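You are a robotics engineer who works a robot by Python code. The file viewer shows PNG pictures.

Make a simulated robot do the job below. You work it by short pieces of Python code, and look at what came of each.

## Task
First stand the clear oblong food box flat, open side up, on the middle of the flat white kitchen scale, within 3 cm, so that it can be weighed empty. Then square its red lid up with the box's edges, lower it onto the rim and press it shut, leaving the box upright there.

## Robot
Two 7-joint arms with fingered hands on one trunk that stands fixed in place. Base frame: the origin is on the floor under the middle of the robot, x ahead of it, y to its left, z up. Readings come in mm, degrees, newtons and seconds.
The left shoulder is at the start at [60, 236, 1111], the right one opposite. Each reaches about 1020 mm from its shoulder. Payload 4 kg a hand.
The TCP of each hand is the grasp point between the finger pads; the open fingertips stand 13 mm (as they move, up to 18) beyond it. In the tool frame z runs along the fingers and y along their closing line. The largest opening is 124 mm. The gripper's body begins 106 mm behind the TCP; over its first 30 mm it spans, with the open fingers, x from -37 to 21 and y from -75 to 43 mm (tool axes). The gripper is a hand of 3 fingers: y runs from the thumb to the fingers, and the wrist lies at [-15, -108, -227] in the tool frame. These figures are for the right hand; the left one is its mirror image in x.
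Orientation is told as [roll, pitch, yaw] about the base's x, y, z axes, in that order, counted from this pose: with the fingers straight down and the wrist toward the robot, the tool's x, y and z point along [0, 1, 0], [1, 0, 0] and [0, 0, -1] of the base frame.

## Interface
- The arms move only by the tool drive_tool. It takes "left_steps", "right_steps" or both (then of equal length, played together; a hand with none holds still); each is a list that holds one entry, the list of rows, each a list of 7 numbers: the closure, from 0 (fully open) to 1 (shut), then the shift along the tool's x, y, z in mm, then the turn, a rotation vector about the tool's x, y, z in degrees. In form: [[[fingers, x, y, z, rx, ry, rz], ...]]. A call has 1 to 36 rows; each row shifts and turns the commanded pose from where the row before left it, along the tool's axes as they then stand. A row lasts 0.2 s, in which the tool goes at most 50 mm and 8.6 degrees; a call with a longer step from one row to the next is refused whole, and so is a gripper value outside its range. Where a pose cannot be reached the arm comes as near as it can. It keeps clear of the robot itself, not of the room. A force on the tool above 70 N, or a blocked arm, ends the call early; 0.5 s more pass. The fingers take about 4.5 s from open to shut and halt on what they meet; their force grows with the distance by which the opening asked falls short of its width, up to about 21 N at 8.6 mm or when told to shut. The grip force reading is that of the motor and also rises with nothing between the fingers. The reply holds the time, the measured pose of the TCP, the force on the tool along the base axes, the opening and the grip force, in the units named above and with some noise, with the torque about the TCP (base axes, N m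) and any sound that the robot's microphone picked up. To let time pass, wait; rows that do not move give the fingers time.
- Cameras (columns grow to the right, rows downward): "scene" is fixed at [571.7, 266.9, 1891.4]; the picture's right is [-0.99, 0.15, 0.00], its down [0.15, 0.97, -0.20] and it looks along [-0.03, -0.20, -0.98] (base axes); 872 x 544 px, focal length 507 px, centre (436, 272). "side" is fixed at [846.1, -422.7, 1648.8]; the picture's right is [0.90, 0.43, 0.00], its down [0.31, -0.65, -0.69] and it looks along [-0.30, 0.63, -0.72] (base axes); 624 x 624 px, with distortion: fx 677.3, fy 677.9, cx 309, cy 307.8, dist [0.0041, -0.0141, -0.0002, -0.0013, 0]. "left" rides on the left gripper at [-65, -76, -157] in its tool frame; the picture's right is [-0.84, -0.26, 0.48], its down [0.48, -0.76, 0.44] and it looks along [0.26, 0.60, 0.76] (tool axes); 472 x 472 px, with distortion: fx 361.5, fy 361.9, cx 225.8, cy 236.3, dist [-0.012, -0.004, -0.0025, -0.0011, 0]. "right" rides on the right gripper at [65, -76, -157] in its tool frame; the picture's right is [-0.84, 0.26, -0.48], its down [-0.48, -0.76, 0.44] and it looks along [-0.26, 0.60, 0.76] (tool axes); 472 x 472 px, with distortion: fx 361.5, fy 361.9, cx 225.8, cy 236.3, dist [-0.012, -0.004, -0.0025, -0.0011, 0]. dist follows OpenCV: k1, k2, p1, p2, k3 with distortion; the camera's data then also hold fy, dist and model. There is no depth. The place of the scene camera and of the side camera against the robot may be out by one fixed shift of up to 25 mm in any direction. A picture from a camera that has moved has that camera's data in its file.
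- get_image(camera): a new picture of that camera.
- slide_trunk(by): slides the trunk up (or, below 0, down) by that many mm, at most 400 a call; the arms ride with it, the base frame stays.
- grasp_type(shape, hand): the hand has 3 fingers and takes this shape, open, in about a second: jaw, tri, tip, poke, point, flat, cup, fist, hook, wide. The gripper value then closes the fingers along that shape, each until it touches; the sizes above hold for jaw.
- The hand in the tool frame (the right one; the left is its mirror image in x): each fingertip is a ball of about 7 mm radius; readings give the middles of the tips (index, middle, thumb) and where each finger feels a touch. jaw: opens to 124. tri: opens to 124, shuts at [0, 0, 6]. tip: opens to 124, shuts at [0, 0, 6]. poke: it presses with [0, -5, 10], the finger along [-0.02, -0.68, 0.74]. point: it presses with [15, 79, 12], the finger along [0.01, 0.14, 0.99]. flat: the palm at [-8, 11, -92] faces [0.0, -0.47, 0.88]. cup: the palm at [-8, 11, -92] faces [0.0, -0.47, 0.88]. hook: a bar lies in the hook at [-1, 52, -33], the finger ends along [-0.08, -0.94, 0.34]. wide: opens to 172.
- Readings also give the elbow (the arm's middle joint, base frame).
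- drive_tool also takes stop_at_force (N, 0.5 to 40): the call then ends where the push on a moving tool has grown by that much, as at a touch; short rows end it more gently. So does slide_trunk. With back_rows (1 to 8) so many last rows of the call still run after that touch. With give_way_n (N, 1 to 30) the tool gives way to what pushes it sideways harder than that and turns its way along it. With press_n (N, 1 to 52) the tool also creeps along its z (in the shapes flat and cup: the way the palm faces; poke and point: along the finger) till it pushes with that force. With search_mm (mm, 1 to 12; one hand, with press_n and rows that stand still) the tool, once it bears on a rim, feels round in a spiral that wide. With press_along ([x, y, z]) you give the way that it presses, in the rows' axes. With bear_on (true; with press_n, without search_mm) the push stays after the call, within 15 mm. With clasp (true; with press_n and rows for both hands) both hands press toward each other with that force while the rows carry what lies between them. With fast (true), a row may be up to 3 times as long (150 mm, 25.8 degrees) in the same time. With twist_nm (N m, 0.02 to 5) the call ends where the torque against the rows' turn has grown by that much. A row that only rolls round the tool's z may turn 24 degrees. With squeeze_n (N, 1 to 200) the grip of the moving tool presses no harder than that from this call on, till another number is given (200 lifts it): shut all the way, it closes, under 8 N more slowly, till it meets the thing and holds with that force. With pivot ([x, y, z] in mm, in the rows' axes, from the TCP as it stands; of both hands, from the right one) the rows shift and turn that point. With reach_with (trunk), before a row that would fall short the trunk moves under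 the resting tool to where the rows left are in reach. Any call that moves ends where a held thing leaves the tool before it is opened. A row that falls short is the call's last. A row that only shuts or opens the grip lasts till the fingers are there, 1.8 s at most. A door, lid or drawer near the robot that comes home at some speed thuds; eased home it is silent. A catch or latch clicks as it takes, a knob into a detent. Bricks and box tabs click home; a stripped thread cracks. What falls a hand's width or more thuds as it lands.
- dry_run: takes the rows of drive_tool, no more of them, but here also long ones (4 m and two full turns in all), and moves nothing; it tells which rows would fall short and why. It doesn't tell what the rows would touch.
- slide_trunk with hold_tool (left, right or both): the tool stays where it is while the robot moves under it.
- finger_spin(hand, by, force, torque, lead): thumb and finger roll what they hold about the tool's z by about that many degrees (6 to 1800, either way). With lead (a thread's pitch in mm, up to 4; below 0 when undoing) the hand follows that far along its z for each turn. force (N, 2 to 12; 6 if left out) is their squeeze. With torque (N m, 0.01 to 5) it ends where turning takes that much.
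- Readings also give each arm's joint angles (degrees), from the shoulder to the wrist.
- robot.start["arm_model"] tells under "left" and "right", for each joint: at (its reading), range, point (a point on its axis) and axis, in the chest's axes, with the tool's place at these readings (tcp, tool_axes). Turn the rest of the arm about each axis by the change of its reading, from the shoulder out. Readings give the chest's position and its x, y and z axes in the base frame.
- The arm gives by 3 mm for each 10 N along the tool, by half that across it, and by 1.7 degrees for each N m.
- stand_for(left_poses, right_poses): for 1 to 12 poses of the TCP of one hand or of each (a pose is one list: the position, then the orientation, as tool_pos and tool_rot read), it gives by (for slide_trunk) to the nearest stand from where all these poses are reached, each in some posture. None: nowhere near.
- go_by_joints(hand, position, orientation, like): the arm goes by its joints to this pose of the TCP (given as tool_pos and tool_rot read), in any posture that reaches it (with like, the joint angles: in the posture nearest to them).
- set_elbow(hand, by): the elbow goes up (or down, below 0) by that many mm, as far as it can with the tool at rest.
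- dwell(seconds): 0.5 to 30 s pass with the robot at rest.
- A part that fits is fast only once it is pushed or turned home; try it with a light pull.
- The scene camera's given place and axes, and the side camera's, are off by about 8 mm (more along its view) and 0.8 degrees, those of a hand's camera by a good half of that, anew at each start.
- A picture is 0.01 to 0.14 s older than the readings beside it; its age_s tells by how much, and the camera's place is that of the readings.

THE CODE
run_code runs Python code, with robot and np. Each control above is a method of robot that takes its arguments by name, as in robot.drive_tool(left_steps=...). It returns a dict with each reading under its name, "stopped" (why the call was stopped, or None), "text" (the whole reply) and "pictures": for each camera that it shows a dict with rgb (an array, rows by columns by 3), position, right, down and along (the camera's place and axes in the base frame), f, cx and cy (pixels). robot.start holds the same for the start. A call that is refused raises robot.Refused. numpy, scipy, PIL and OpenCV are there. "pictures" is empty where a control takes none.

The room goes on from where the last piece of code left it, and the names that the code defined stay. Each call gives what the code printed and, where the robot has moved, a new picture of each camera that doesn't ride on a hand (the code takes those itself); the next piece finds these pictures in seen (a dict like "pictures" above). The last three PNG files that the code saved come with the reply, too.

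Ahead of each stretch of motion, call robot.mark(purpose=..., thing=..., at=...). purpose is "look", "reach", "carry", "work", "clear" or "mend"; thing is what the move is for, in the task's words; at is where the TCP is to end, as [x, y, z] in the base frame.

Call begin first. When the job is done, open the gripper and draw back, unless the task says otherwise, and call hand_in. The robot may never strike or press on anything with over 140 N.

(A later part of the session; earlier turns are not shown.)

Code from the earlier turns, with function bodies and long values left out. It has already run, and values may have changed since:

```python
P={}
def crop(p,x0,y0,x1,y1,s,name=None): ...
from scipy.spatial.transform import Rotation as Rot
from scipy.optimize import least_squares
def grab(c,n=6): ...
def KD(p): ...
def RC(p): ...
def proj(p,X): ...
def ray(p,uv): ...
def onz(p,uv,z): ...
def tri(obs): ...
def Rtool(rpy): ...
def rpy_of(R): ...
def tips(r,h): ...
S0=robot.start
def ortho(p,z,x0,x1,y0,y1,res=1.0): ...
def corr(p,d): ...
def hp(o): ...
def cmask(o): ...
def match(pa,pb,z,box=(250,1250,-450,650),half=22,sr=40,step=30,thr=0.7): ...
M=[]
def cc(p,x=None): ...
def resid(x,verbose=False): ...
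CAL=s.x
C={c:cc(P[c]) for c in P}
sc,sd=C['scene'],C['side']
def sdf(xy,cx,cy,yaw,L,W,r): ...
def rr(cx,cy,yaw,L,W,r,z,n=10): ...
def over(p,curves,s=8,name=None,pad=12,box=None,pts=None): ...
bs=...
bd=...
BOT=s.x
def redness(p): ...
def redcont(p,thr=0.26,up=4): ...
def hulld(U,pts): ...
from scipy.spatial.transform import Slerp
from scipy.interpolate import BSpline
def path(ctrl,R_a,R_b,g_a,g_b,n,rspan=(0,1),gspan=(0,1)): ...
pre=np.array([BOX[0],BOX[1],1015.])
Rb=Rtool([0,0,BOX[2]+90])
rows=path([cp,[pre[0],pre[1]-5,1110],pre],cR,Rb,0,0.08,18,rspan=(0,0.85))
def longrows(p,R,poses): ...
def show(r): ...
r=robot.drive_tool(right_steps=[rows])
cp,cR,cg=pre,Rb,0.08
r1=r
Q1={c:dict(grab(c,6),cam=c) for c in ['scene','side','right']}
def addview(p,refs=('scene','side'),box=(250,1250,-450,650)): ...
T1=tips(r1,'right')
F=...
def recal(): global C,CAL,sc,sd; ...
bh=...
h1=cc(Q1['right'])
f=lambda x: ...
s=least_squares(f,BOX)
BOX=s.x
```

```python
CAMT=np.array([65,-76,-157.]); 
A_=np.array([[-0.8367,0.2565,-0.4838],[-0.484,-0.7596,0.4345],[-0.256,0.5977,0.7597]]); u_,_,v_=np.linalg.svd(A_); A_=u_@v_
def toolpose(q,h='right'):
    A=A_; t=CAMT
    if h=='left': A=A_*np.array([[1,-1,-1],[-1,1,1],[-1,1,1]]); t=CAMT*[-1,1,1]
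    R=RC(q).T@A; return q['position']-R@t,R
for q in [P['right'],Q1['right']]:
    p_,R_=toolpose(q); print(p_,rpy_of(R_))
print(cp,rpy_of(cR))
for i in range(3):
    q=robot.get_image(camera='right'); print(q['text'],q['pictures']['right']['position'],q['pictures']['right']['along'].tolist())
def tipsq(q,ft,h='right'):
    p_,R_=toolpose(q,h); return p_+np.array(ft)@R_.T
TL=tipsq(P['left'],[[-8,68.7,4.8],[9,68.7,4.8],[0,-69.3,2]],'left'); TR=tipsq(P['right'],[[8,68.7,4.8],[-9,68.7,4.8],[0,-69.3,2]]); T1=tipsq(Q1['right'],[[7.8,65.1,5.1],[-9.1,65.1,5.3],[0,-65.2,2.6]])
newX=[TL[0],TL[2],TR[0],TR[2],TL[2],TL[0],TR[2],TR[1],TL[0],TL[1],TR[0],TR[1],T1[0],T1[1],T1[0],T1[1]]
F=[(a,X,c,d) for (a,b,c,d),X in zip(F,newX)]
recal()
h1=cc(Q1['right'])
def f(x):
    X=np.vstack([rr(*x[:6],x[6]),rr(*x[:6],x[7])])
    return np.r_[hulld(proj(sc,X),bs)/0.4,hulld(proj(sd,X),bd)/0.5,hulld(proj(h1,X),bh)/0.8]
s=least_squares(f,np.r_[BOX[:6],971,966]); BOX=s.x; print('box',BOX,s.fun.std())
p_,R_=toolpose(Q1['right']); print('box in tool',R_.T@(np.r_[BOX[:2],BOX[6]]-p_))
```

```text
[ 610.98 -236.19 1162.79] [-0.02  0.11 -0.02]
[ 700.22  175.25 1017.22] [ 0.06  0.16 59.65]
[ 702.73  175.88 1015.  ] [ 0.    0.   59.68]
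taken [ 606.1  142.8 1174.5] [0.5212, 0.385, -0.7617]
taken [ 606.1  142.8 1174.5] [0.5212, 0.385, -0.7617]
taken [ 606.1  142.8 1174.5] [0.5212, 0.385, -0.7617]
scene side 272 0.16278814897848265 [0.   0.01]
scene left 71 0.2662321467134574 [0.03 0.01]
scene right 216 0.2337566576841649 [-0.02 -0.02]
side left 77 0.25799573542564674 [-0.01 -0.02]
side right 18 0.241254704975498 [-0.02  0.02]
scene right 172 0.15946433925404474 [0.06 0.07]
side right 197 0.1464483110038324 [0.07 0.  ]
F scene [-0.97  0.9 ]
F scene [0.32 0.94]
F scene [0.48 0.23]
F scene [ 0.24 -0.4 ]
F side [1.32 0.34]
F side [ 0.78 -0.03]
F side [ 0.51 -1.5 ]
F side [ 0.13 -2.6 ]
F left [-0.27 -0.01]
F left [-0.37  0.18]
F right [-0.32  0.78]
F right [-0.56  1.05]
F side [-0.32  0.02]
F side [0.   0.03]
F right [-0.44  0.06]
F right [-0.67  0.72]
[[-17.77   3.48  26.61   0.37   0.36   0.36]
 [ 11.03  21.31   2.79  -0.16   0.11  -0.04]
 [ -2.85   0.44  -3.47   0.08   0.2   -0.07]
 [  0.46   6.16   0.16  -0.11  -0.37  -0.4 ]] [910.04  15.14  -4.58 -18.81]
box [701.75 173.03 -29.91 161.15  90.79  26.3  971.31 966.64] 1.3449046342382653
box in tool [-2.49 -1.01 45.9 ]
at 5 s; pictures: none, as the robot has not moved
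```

```python
cp,cR=toolpose(Q1['right'])
gp=np.array([BOX[0],BOX[1],BOX[6]-8.5]); Rb=Rtool([0,0,BOX[2]+90])
rows=path([cp,gp],cR,Rb,0.08,0.10,6)+[[1,0,0,0,0,0,0]]*2
robot.mark(purpose='reach',thing='clear oblong food box',at=gp.tolist())
r=robot.drive_tool(right_steps=[rows],squeeze_n=10); show(r); r2=r
Q2={c:dict(grab(c,6),cam=c) for c in ['scene','side','right']}
p_,R_=toolpose(Q2['right']); print(p_,rpy_of(R_),gp)
over(cc(Q2['right']),[rr(*BOX[:7])],2.5,'a.png',box=(0,0,472,472),pts=tipsq(Q2['right'],r['right_fingertips']))
over(cc(Q2['side']),[rr(*BOX[:7])],6,'b.png',pad=30,pts=tipsq(Q2['right'],r['right_fingertips']))
```

```text
rows 6 max step 13.1 0.1
stopped: None
t: 11.4
right_tool_pos: [706.2, 177.5, 972.1]
right_tool_rot: [-0.2, -3.3, 60.1]
right_wrist_force: [2.4, 4.6, 18.0]
right_mean force: [2.41, 4.42, 18.88]
right_wrist_torque: [1.15, -0.62, 0.04]
right_width: 111.7
right_grip_force: 9.7
right_shape: jaw
right_fingertips: [[8.5, 69.1, 3.6], [-9.1, 69.6, 4.2], [-0.2, -41.2, 6.1]]
right_touch: [[7.4, 67.6, 7.4], [-8.1, 69.0, 8.7], -]
right_joint angles: [-14.6, 60.4, 23.5, 70.6, -28.1, 29.2, -19.3]
right_elbow: [406.4, -194.8, 1302.9]
right joints allow a turn about the tool's z of: [120.0, -50.0]
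trunk travel left (down, up): [-474.0, 116.0]
chest position: [1.3, 1.5, 1110.7]
[706.06 176.06 973.08] [-0.12 -3.31 60.1 ] [701.75 173.03 962.81]
at 13 s; pictures: scene, side, a.png, b.png
```

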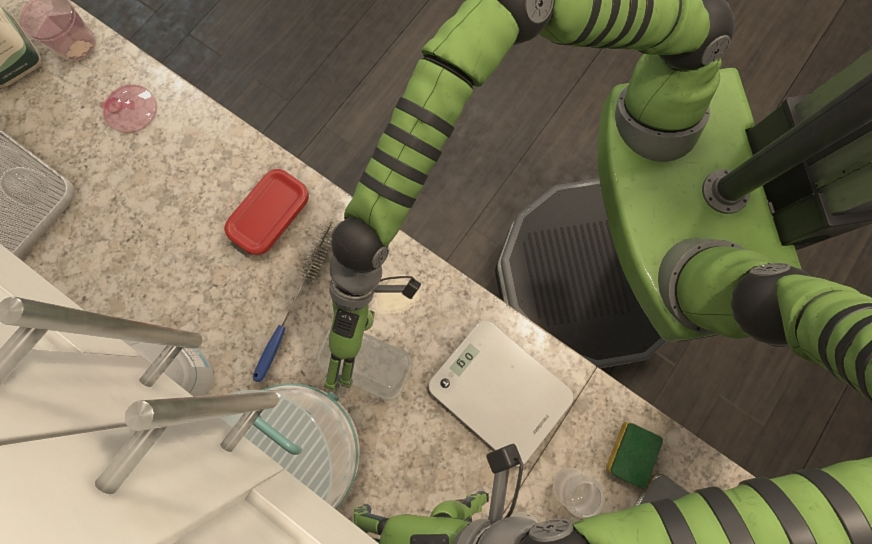

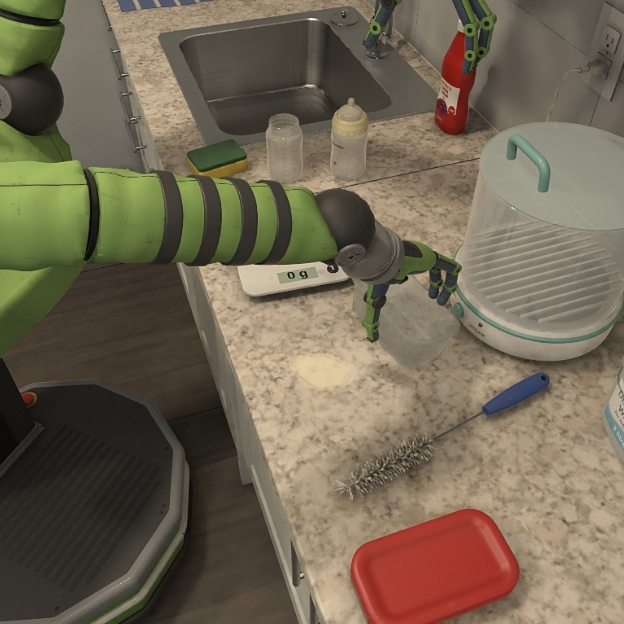

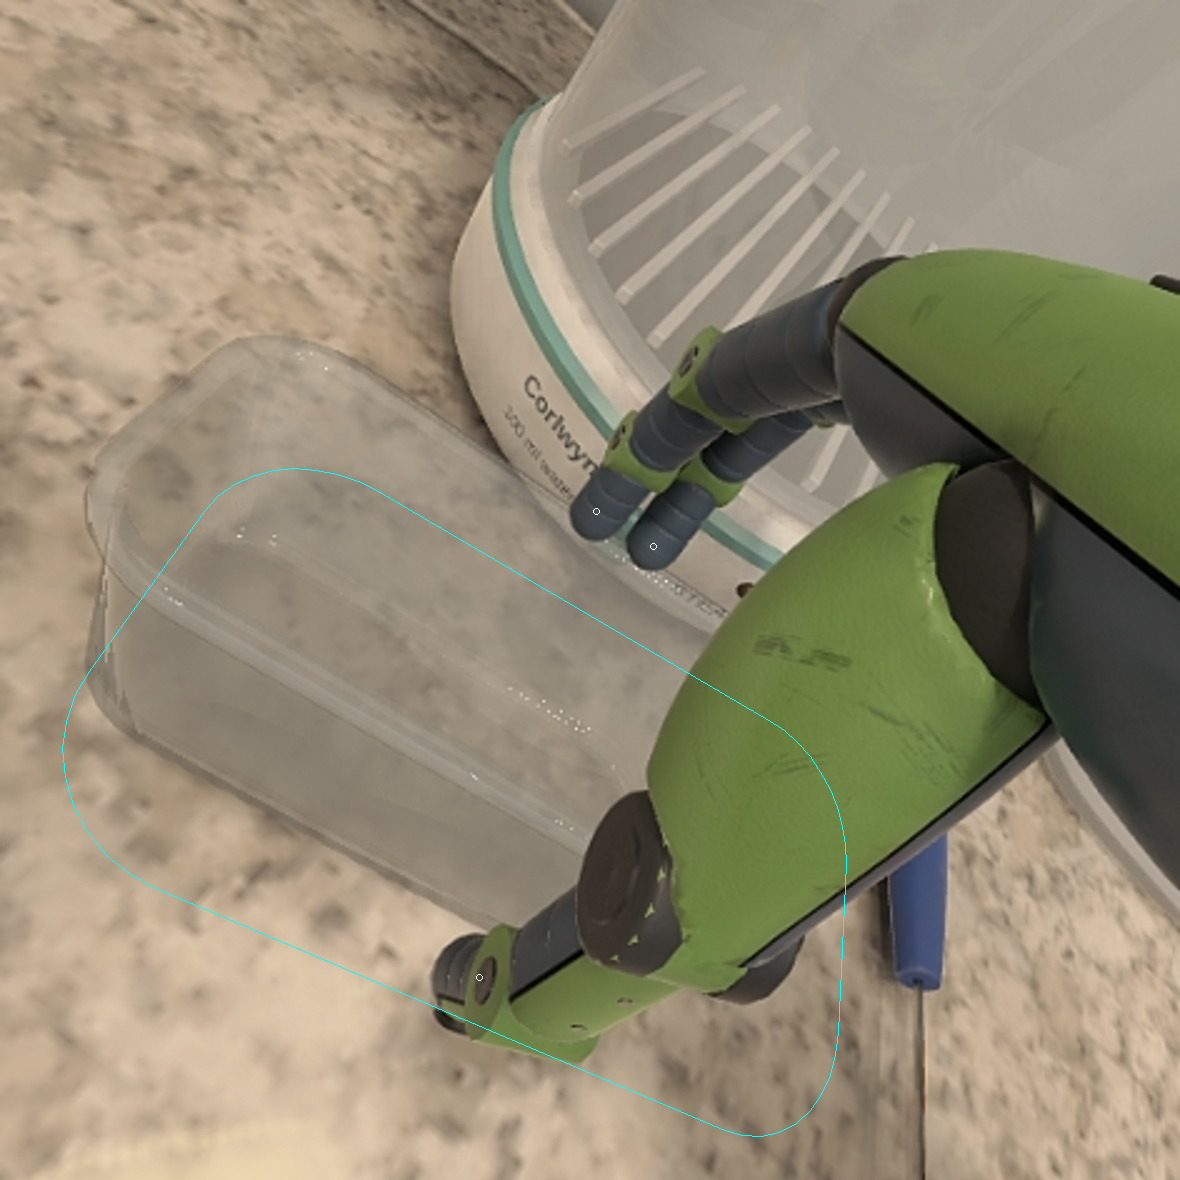

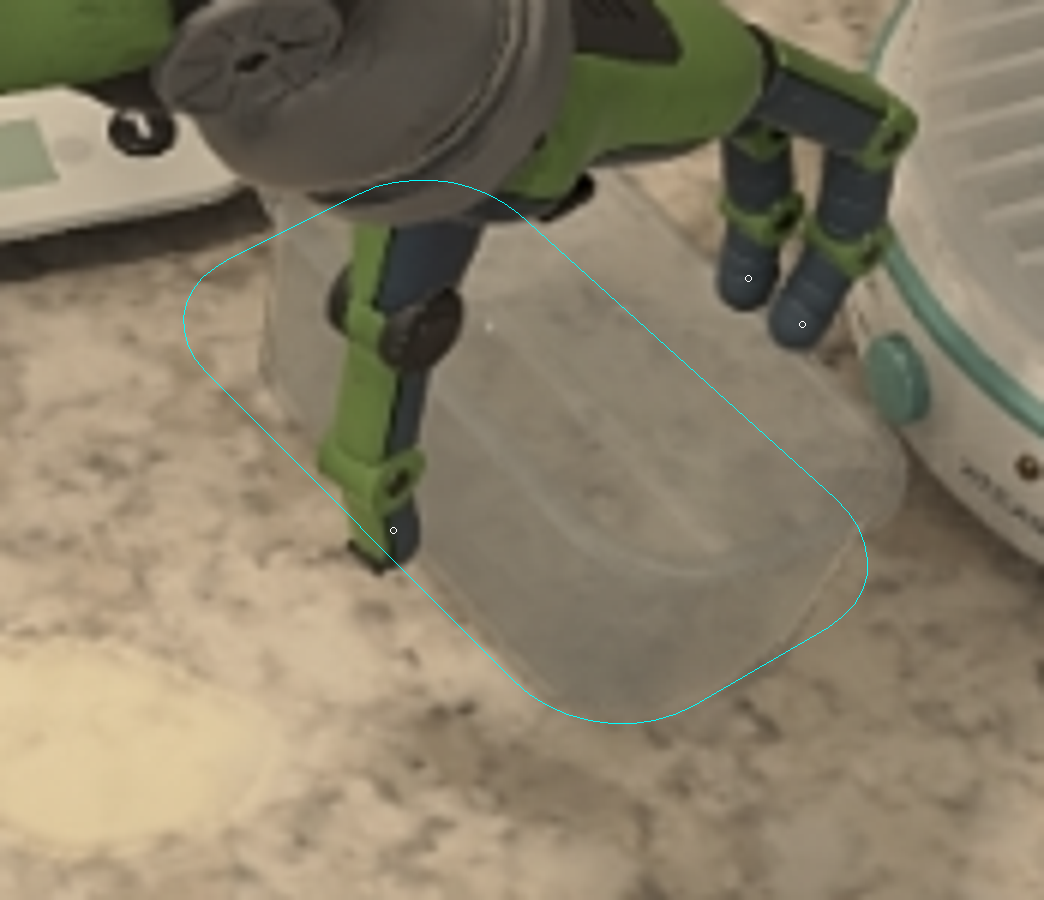

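```python
Q2={c:dict(grab(c,8),cam=c) for c in ['scene','side','right','left']}
def enh(p,box,s,name,lo=90,hi=210):
    a=np.clip((np.asarray(p['rgb'])-lo)/(hi-lo)*255,0,255); return crop(a,*box,s,name)
enh(Q2['scene'],(305,300,425,410),9,'a.png')
enh(Q2['side'],(330,250,480,400),7,'b.png')
crop(Q2['left'],322,100,472,330,5,'c.png')
```

```text
at 17 s; pictures: a.png, b.png, c.png
```

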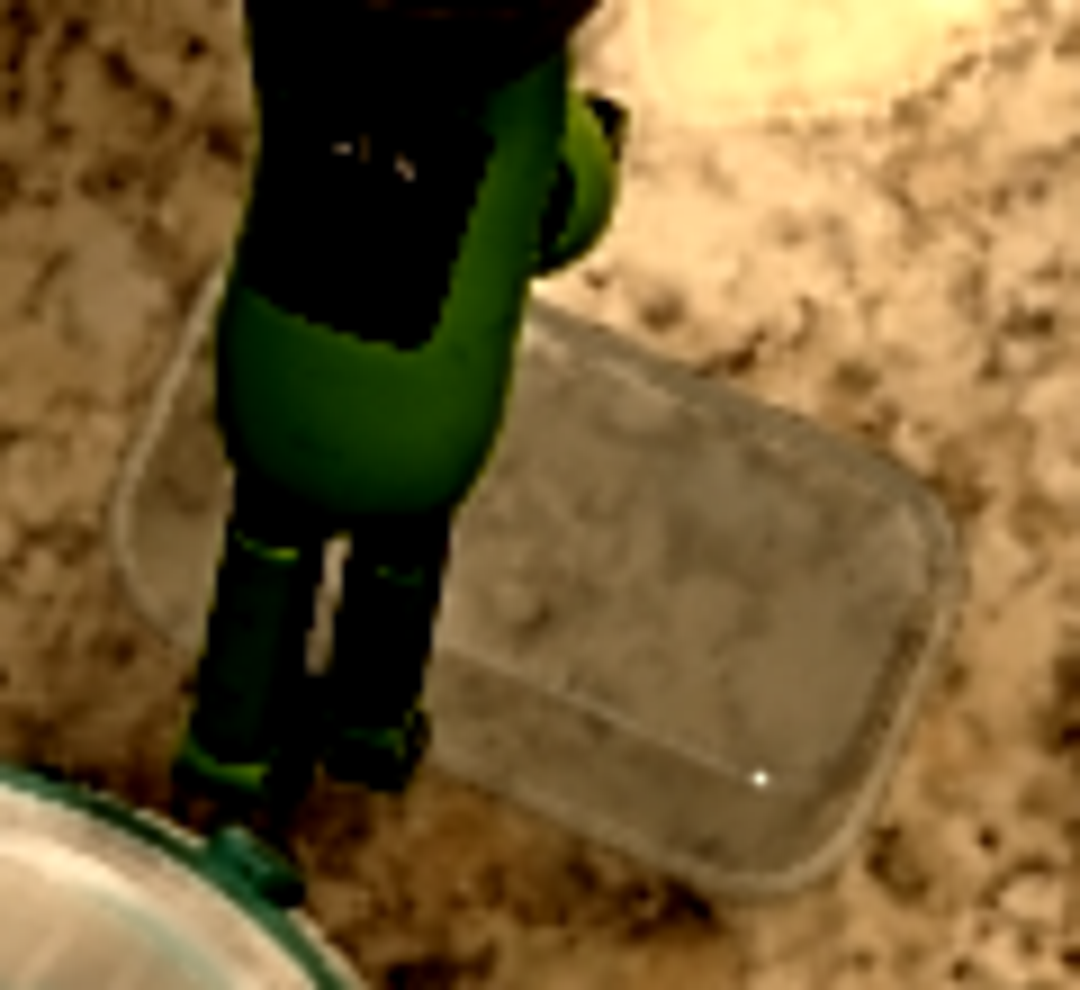

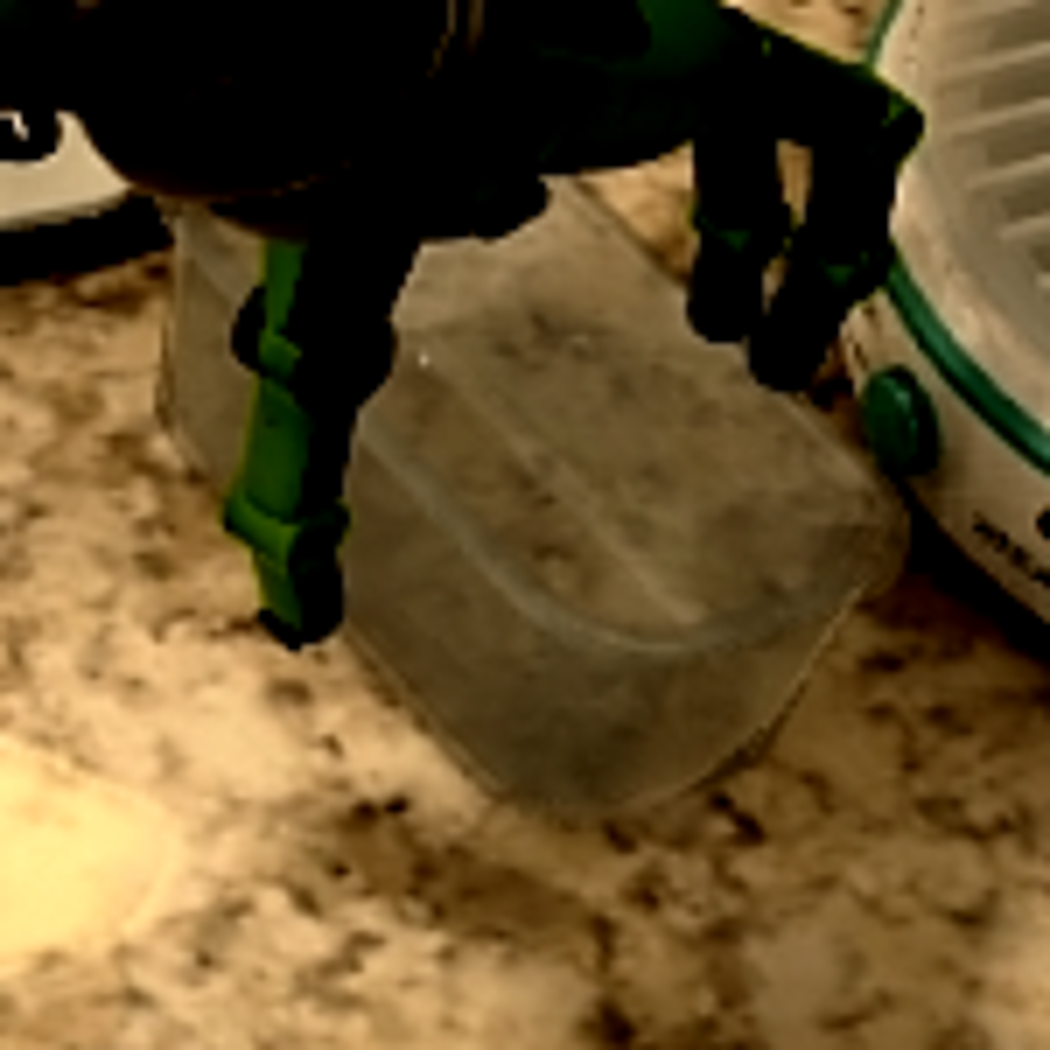

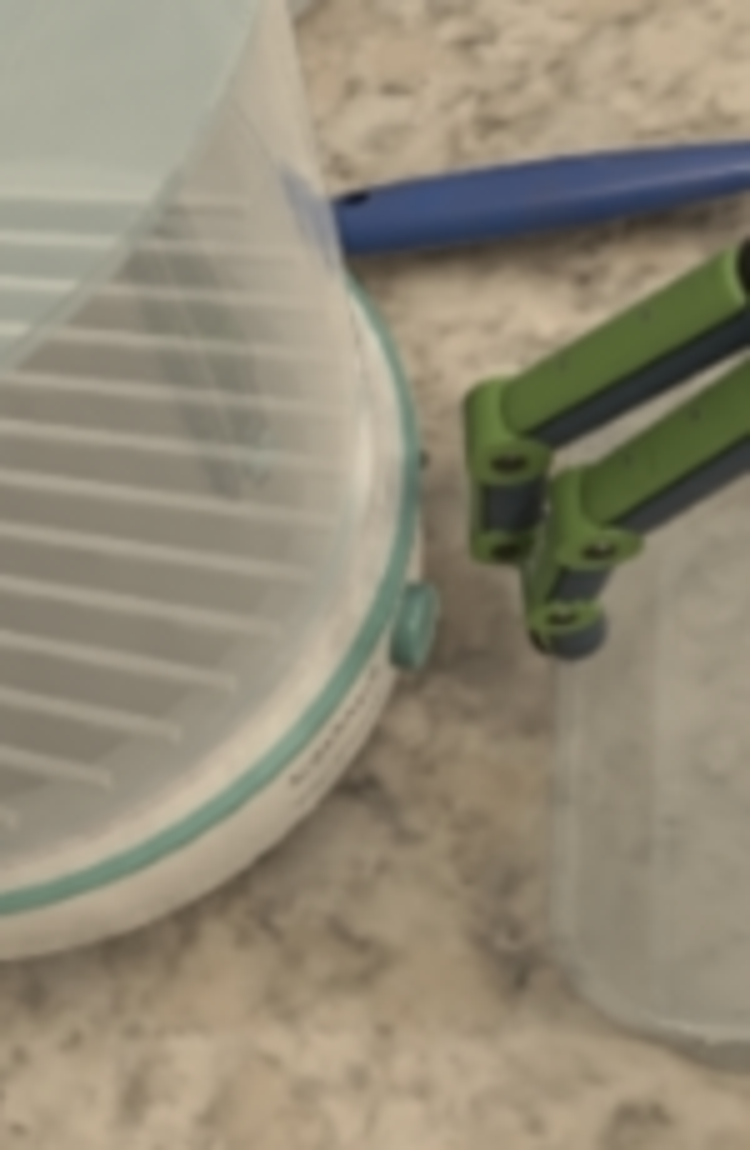

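```python
h2=cc(Q2['right'])
ps=np.array([(215,275),(150,400),(110,510),(130,595),(180,648),(480,800),(640,875),(750,905),(850,858),(915,730),(962,580),(930,490)])/9+[305,300]
pd=np.array([(570,183),(670,275),(830,425),(895,490),(908,535),(870,585),(760,635),(670,660),(580,643),(480,573),(380,470),(190,268)])/7+[330,250]
ph=np.array([(265,335),(345,353),(440,417),(530,482),(690,590),(200,368),(120,437),(85,500),(105,570),(200,632),(400,747),(560,838)])/2.5
pl=np.array([(555,700),(552,850),(565,970),(640,1030)])/5+[322,100]
def posed(x,pts): return pts@Rot.from_euler('xyz',x[3:6],degrees=True).as_matrix().T+x[:3]
RIM=np.vstack([rr(0,0,0,*BOX[3:6],0),rr(0,0,0,*BOX[3:6],-4.5)])
def f(x):
    X=posed(x,RIM); return np.r_[hulld(proj(sc,X),ps)/0.4,hulld(proj(sd,X),pd)/0.5,hulld(proj(h2,X),ph)/1.0,hulld(proj(cc(Q2['left']),X),pl)/0.7]
s=least_squares(f,[710,200,970,-10,0,-30]); xb=s.x; print(xb,s.fun.std())
BB=rr(0,0,0,*BOT,-60)
p_,R_=toolpose(Q2['right']); print(p_,rpy_of(R_))
print('far rim, near rim, far foot, near foot',posed(xb,np.array([[0,45,0],[0,-45,0],[0,33,-61],[0,-33,-61.]])))
print('in tool',(posed(xb,np.array([[0,45,0],[0,-45,0],[0,33,-61],[0,-33,-61.]]))-p_)@R_)
over(h2,[posed(xb,RIM[:40]),posed(xb,BB)],3,'a.png')
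over(sd,[posed(xb,RIM[:40]),posed(xb,BB)],7,'b.png')
```

```text
[702.22 210.4  975.75 -11.97  -0.49 -33.89] 1.698420834082404
[706.06 176.06 973.08] [-0.12 -3.31 60.1 ]
far rim, near rim, far foot, near foot [[726.83 246.9  966.42]
 [677.61 173.9  985.09]
 [713.64 226.37 909.24]
 [677.54 172.84 922.93]]
in tool [[ 17.33  71.26  10.75]
 [ 23.57 -15.33 -12.96]
 [ 18.65  43.64  66.43]
 [ 23.22 -19.87  49.04]]
at 17 s; pictures: a.png, b.png
```

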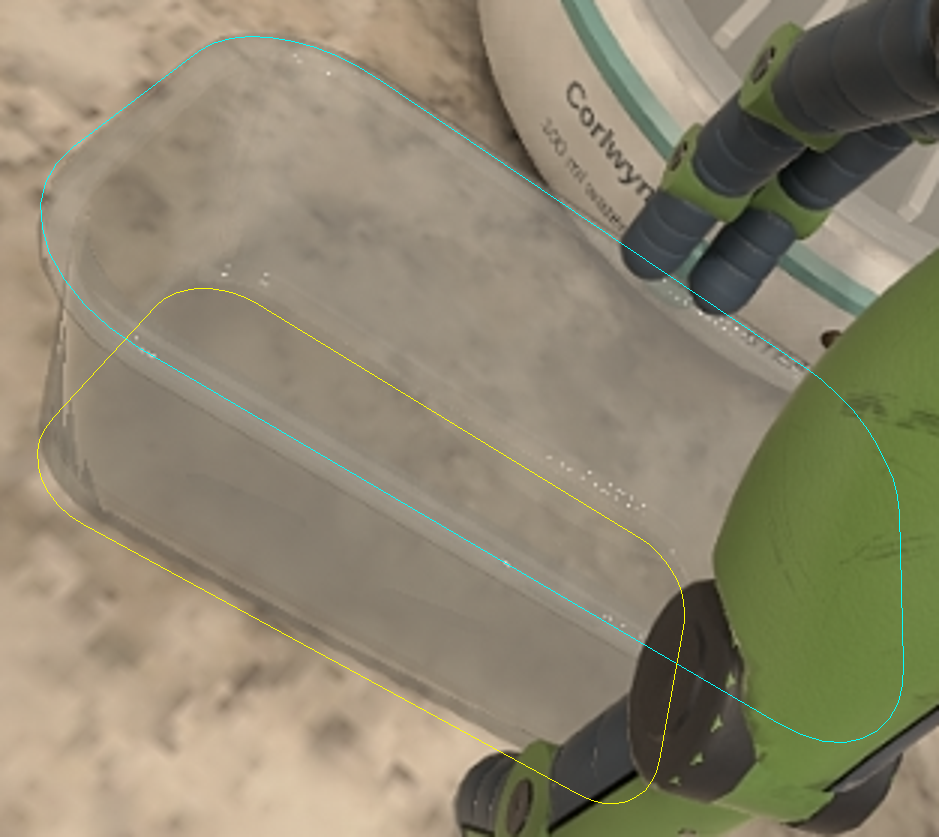

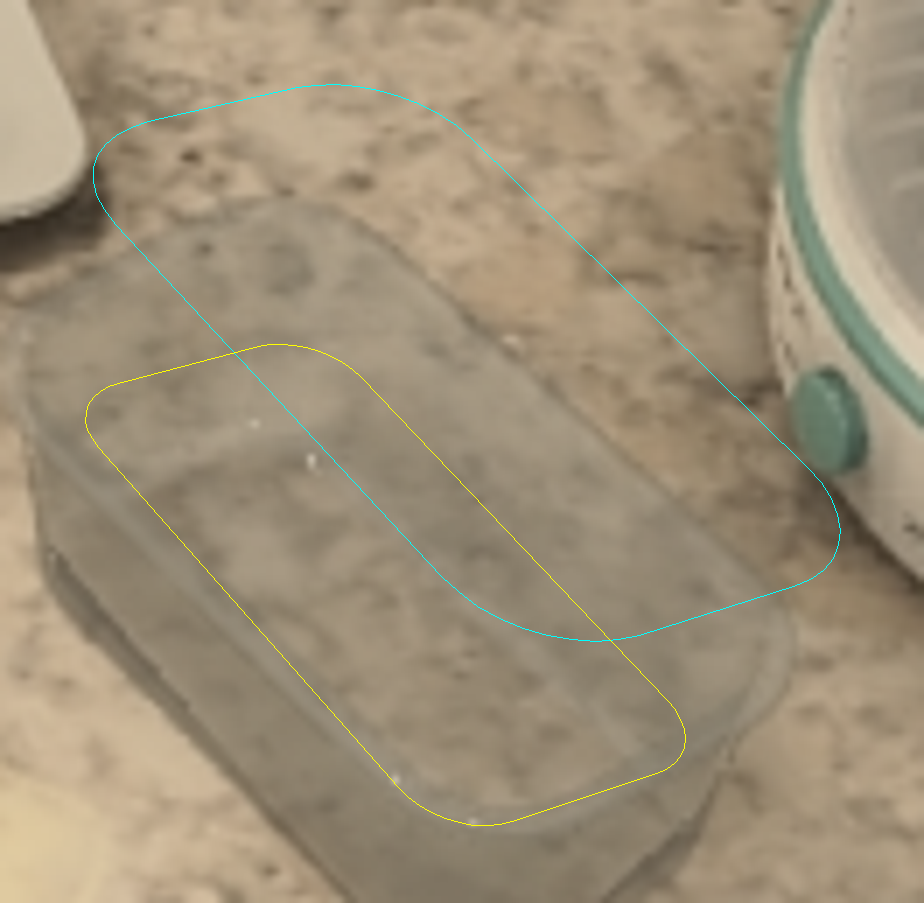

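```python
robot.mark(purpose='mend',thing='clear oblong food box',at=[float(gp[0]),float(gp[1]),float(gp[2]+30)])
rows=[[1,0,0,-4,0,0,0],[1,0,0,-4,0,0,0],[1,0,0,-4,0,0,0],[0,0,0,-5,0,0,0],[0,0,0,-5,0,0,0],[0,0,0,-5,0,0,0],[0,0,0,-3,0,0,0]]
r=robot.drive_tool(right_steps=[rows]); show(r); r3=r
Q3={c:dict(grab(c,5),cam=c) for c in ['scene','side','right','left']}
p_,R_=toolpose(Q3['right']); print(p_,rpy_of(R_))
B2=BOX.copy(); B2[:3]=[695.2,199,-33.9]
over(cc(Q3['right']),[rr(*B2[:7])],2.5,'a.png',box=(0,0,472,472),pts=tipsq(Q3['right'],r['right_fingertips']))
over(cc(Q3['side']),[rr(*B2[:7])],7,'b.png',box=(330,250,480,400))
over(cc(Q3['scene']),[rr(*B2[:7])],6,'c.png',box=(260,300,425,500))
```

```text
stopped: None
t: 18.6
right_tool_pos: [704.0, 173.4, 991.7]
right_tool_rot: [-0.2, -0.2, 60.2]
right_wrist_force: [0.1, -0.5, 0.6]
right_wrist_torque: [-0.02, 0.0, -0.01]
right_width: 123.9
right_grip_force: 0.0
right_shape: jaw
right_fingertips: [[8.1, 69.7, 5.3], [-8.9, 69.6, 5.0], [-0.1, -70.2, 1.3]]
right_joint angles: [-15.6, 59.9, 24.3, 67.8, -29.3, 35.5, -18.0]
right_elbow: [403.1, -190.3, 1309.9]
right joints allow a turn about the tool's z of: [120.0, -50.0]
trunk travel left (down, up): [-474.0, 116.0]
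chest position: [3.2, 2.0, 1110.3]
[702.63 171.76 991.12] [-0.09 -0.24 60.17]
at 19 s; pictures: scene, side, a.png, b.png, c.png
```

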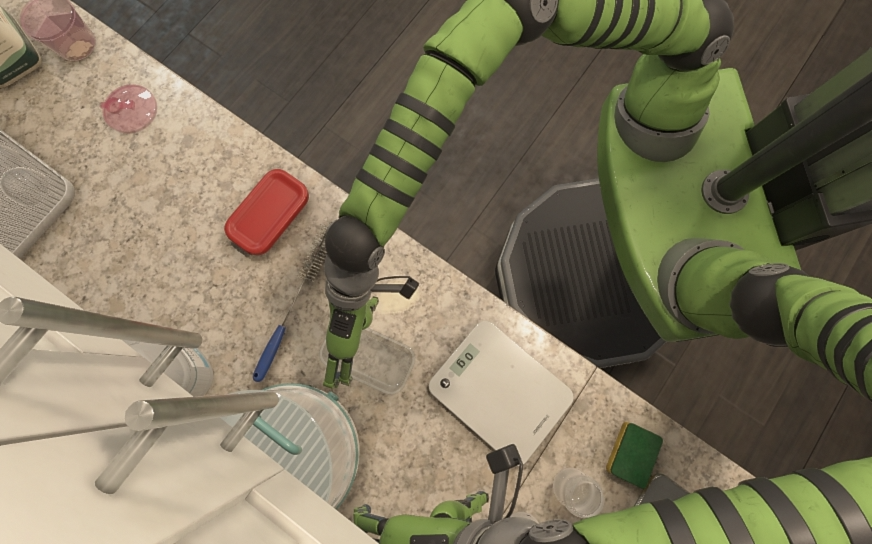

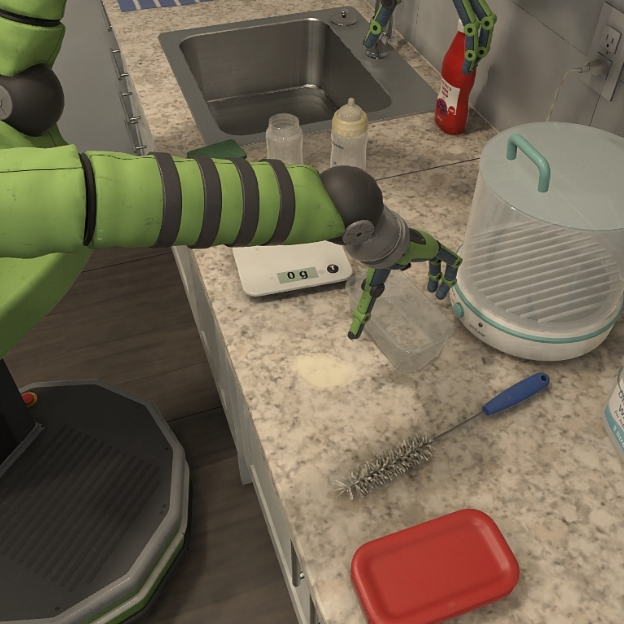

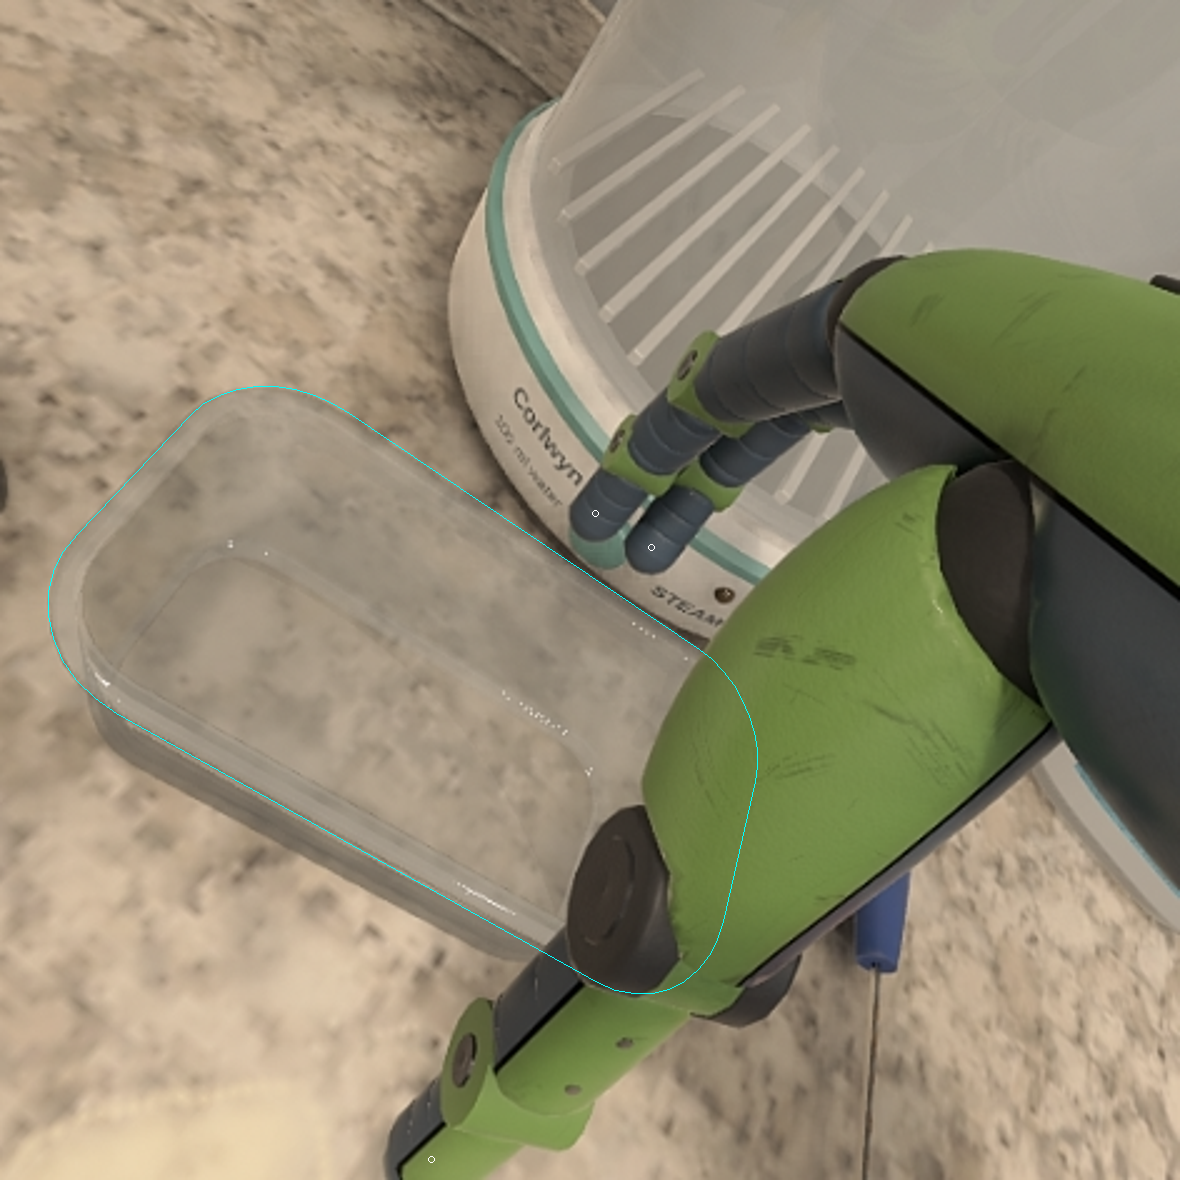

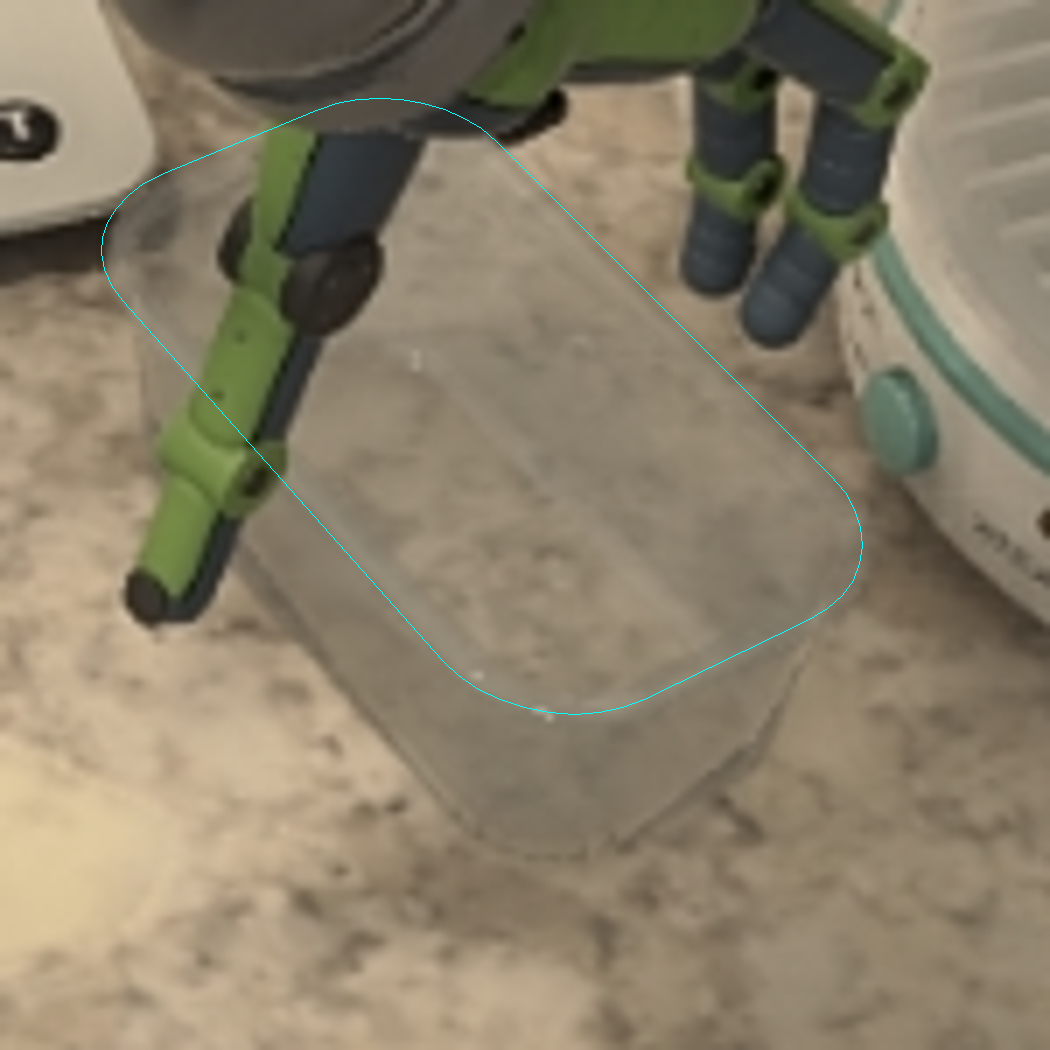

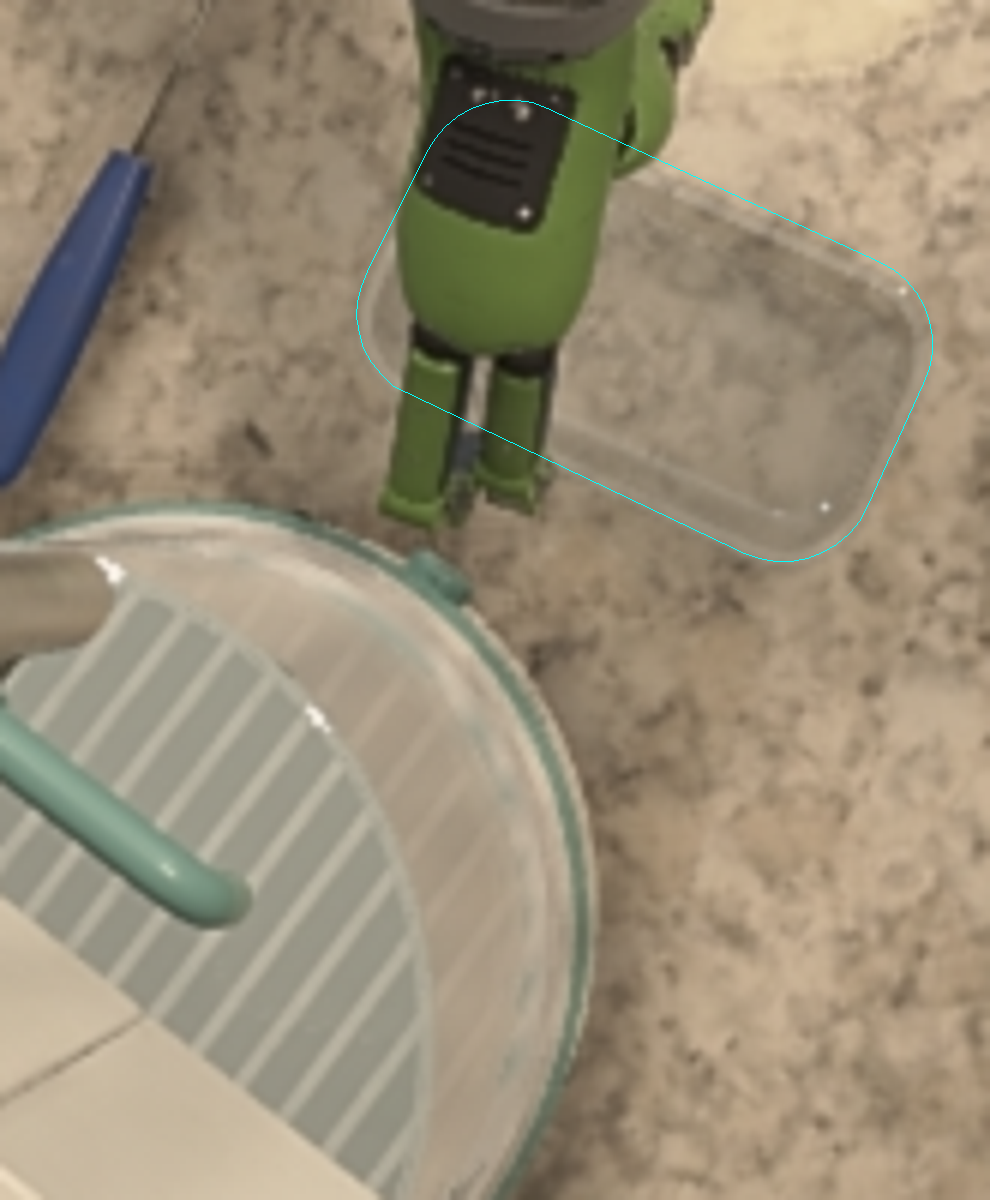

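```python
ring=onz(sc,np.array([(200,501),(330,528),(500,650),(570,780),(597,930),(570,1090)])/6+[260,300],958)[:,:2]
s=least_squares(lambda x:np.linalg.norm(ring-x[:2],axis=1)-x[2],[860,350,120]); ST=s.x; print('steriliser',ST)
CMDp=pre+(gp-toolpose(Q1['right'])[0])+[0,0,30]; CMDR=Rtool([0,0,59.68])@(toolpose(Q1['right'])[1].T@Rb); print(CMDp,rpy_of(CMDR))
Rb=Rtool([0,0,B2[2]+90]); gp2=np.array([B2[0]+0.5,B2[1]+0.5,960.])
kn=gp2+Rb@[-12,90,-45]; print('knuckle clearance',np.linalg.norm(kn[:2]-ST[:2])-ST[2])
assert np.linalg.norm(kn[:2]-ST[:2])-ST[2]>10
rows=path([CMDp,[gp2[0],gp2[1],993],[gp2[0],gp2[1],985],gp2],CMDR,Rb,0,0,10,rspan=(0,0.5))
robot.mark(purpose='mend',thing='clear oblong food box',at=gp2.tolist())
r=robot.drive_tool(right_steps=[rows],stop_at_force=4); show(r); r4=r
CMDp,CMDR=gp2,Rb
Q4={c:dict(grab(c,4),cam=c) for c in ['scene','side','right','left']}
p_,R_=toolpose(Q4['right']); print(p_,rpy_of(R_),gp2)
over(cc(Q4['right']),[rr(*B2[:7])],2.5,'a.png',box=(0,0,472,472),pts=tipsq(Q4['right'],r['right_fingertips']))
over(cc(Q4['side']),[rr(*B2[:7])],7,'b.png',box=(330,250,480,400))
```

```text
steriliser [854.88 347.36 123.02]
[704.26 173.67 990.6 ] [-0.06 -0.16 60.12]
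knuckle clearance 4.189010433348457
Traceback (most recent call last):
  File "code15", line 7, in <module>
    assert np.linalg.norm(kn[:2]-ST[:2])-ST[2]>10
           ^^^^^^^^^^^^^^^^^^^^^^^^^^^^^^^^^^^^^^
AssertionError
at 19 s; pictures: none, as the robot has not moved
```

```python
h3=cc(Q3['right'])
ra=np.array([(200,510),(330,537),(500,660),(562,785),(583,930),(558,1085)])/6+[260,300]
rb=np.array([(525,122),(497,180),(494,240),(515,305),(560,375),(605,432),(740,562)])/2.5
rc=np.array([(668,220),(658,270),(680,325),(740,383),(820,425),(920,442)])/2.6+[200,170]
f=lambda x:np.concatenate([np.linalg.norm(onz(p,u,x[3])[:,:2]-x[:2],axis=1)-x[2] for p,u in [(sc,ra),(h3,rb),(sd,rc)]])
s=least_squares(f,[855,347,120,958]); ST=s.x; print('ring',ST,s.fun.std())
def tang(p,uv):
    d=ray(p,uv)[0]; o=p['position']; t=((ST[:2]-o[:2])@d[:2])/(d[:2]@d[:2]); X=o+t*d; return round(np.linalg.norm(X[:2]-ST[:2]),1),round(X[2],1)
print('dome r,z',[tang(h3,np.array(u)/2.5) for u in [(618,2),(580,62),(558,100),(520,165)]],[tang(sd,np.array(u)/2.6+[200,170]) for u in [(726,5),(700,120),(685,195)]])
print('base r,z',[tang(h3,np.array(u)/2.5) for u in [(450,270),(475,190)]])
print('button',tri([(sc,(260+432/6,300+572/6)),(sd,(330+893/7,250+422/7)),(h1,(571/2.5,579/2.5))]))
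# finger outline in the tool frame
l2=cc(Q2['left']); p2,R2=toolpose(Q2['right'])
X,e=tri([(sd,(330+897/7,250+125/7)),(sc,(305+185/9,300+770/9))]); print('middle knuckle side pin',R2.T@(X-p2),e)
for off in [(0,0),(6,-5),(10,-6)]:
    g=np.r_[B2[:2],960]+Rb@[off[0],off[1],0]
    print(off,[round(np.linalg.norm((g+Rb@np.array(k))[:2]-ST[:2]),1) for k in [(-28,90,-45),(-22,86,-17),(-14,78,5)]])
circ=lambda r_,z:np.c_[ST[0]+r_*np.cos(np.linspace(0,6.283,80)),ST[1]+r_*np.sin(np.linspace(0,6.283,80)),np.full(80,z)]
over(cc(Q3['left']),[circ(ST[2],ST[3]),rr(*B2[:7])],4,'a.png',box=(200,80,472,330))
```

```text
ring [854.79 346.28 120.19 963.85] 1.2516310675619708
dome r,z [(np.float64(111.6), np.float64(1020.4)), (np.float64(112.6), np.float64(998.7)), (np.float64(112.7), np.float64(984.0)), (np.float64(113.1), np.float64(956.1))] [(np.float64(111.4), np.float64(1120.7)), (np.float64(111.9), np.float64(1048.1)), (np.float64(111.2), np.float64(996.0))]
base r,z [(np.float64(116.7), np.float64(900.4)), (np.float64(122.7), np.float64(939.6))]
button (array([768.47, 258.01, 939.  ]), [array([1.2, 0.2]), array([ 0.8, -0. ]), array([1.4, 0.9])])
middle knuckle side pin [-14.23  85.85 -53.57] [array([ 1.1, -0.1]), array([ 0.8, -0.4])]
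(0, 0) [np.float64(123.3), np.float64(128.4), np.float64(138.1)]
(6, -5) [np.float64(129.4), np.float64(134.7), np.float64(144.6)]
(10, -6) [np.float64(131.3), np.float64(136.7), np.float64(146.8)]
at 19 s; pictures: a.png
```

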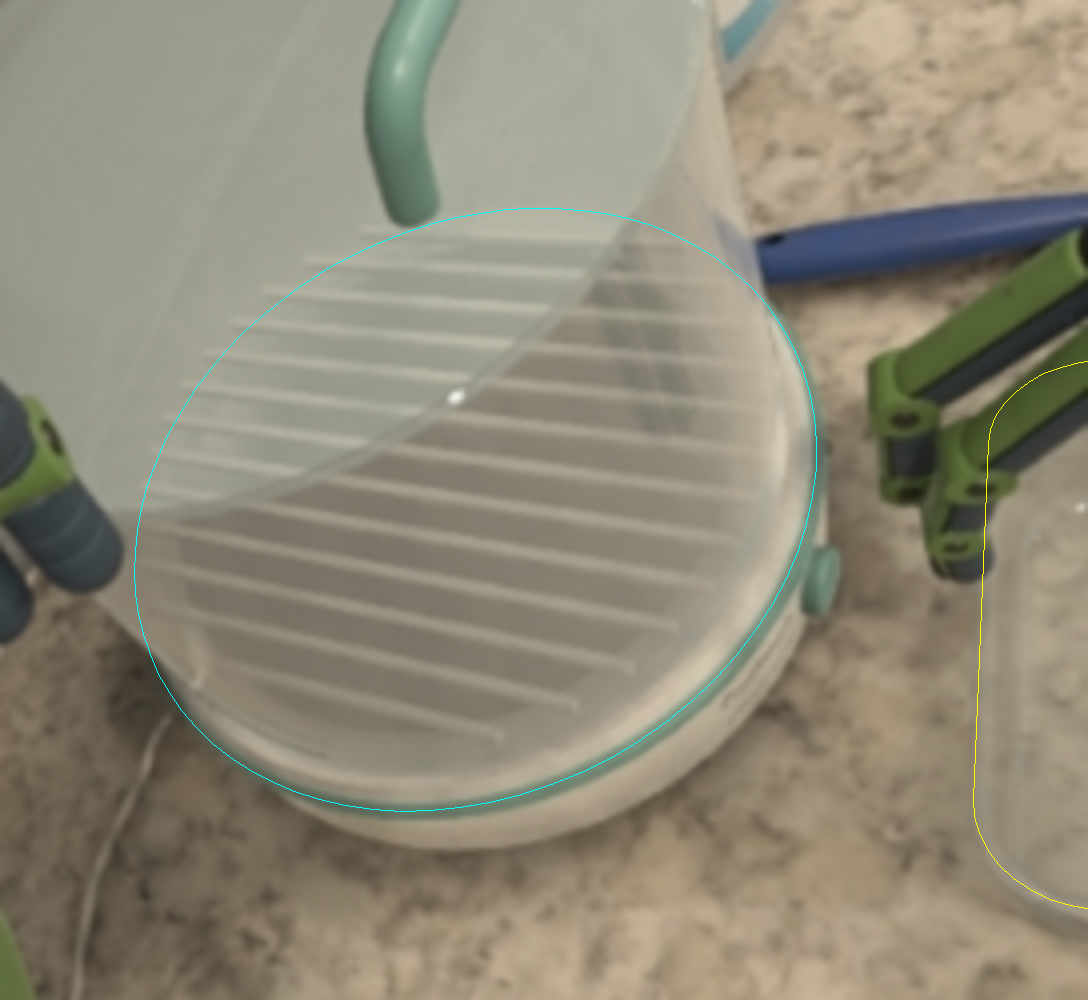

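```python
gp2=np.r_[B2[:2],959]+Rb@[8,-4,0]
rows=path([CMDp,[gp2[0],gp2[1],994],[gp2[0],gp2[1],985],gp2],CMDR,Rb,0,0,10,rspan=(0,0.5))
robot.mark(purpose='mend',thing='clear oblong food box',at=gp2.tolist())
r=robot.drive_tool(right_steps=[rows],stop_at_force=3); show(r); r4=r
CMDp,CMDR=gp2,Rb
Q4={c:dict(grab(c,4),cam=c) for c in ['scene','side','right','left']}
p_,R_=toolpose(Q4['right']); print(p_,rpy_of(R_),gp2)
over(cc(Q4['right']),[rr(*B2[:7])],2.5,'a.png',box=(0,0,472,472),pts=tipsq(Q4['right'],r['right_fingertips']))
over(cc(Q4['side']),[rr(*B2[:7])],7,'b.png',box=(330,250,480,400))
over(cc(Q4['left']),[rr(*B2[:7])],4,'c.png',box=(300,80,472,330))
```

```text
rows 10 max step 9.3 1.2
stopped: None
t: 21.8
right_tool_pos: [685.4, 197.7, 959.6]
right_tool_rot: [0.1, 0.1, 56.4]
right_wrist_force: [0.3, 0.4, -0.9]
right_wrist_torque: [-0.01, -0.01, 0.04]
right_width: 123.9
right_grip_force: 0.0
right_shape: jaw
right_fingertips: [[8.1, 69.7, 5.3], [-8.9, 69.6, 5.0], [-0.1, -70.2, 1.3]]
right_joint angles: [-20.3, 60.7, 18.6, 71.2, -30.6, 29.4, -9.4]
right_elbow: [398.7, -158.9, 1311.8]
right joints allow a turn about the tool's z of: [120.0, -60.0]
trunk travel left (down, up): [-474.0, 116.0]
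chest position: [3.2, 2.1, 1110.4]
[682.94 198.28 959.46] [ 0.12  0.23 56.45] [686.33 200.14 959.  ]
at 22 s; pictures: scene, side, a.png, b.png, c.png
```

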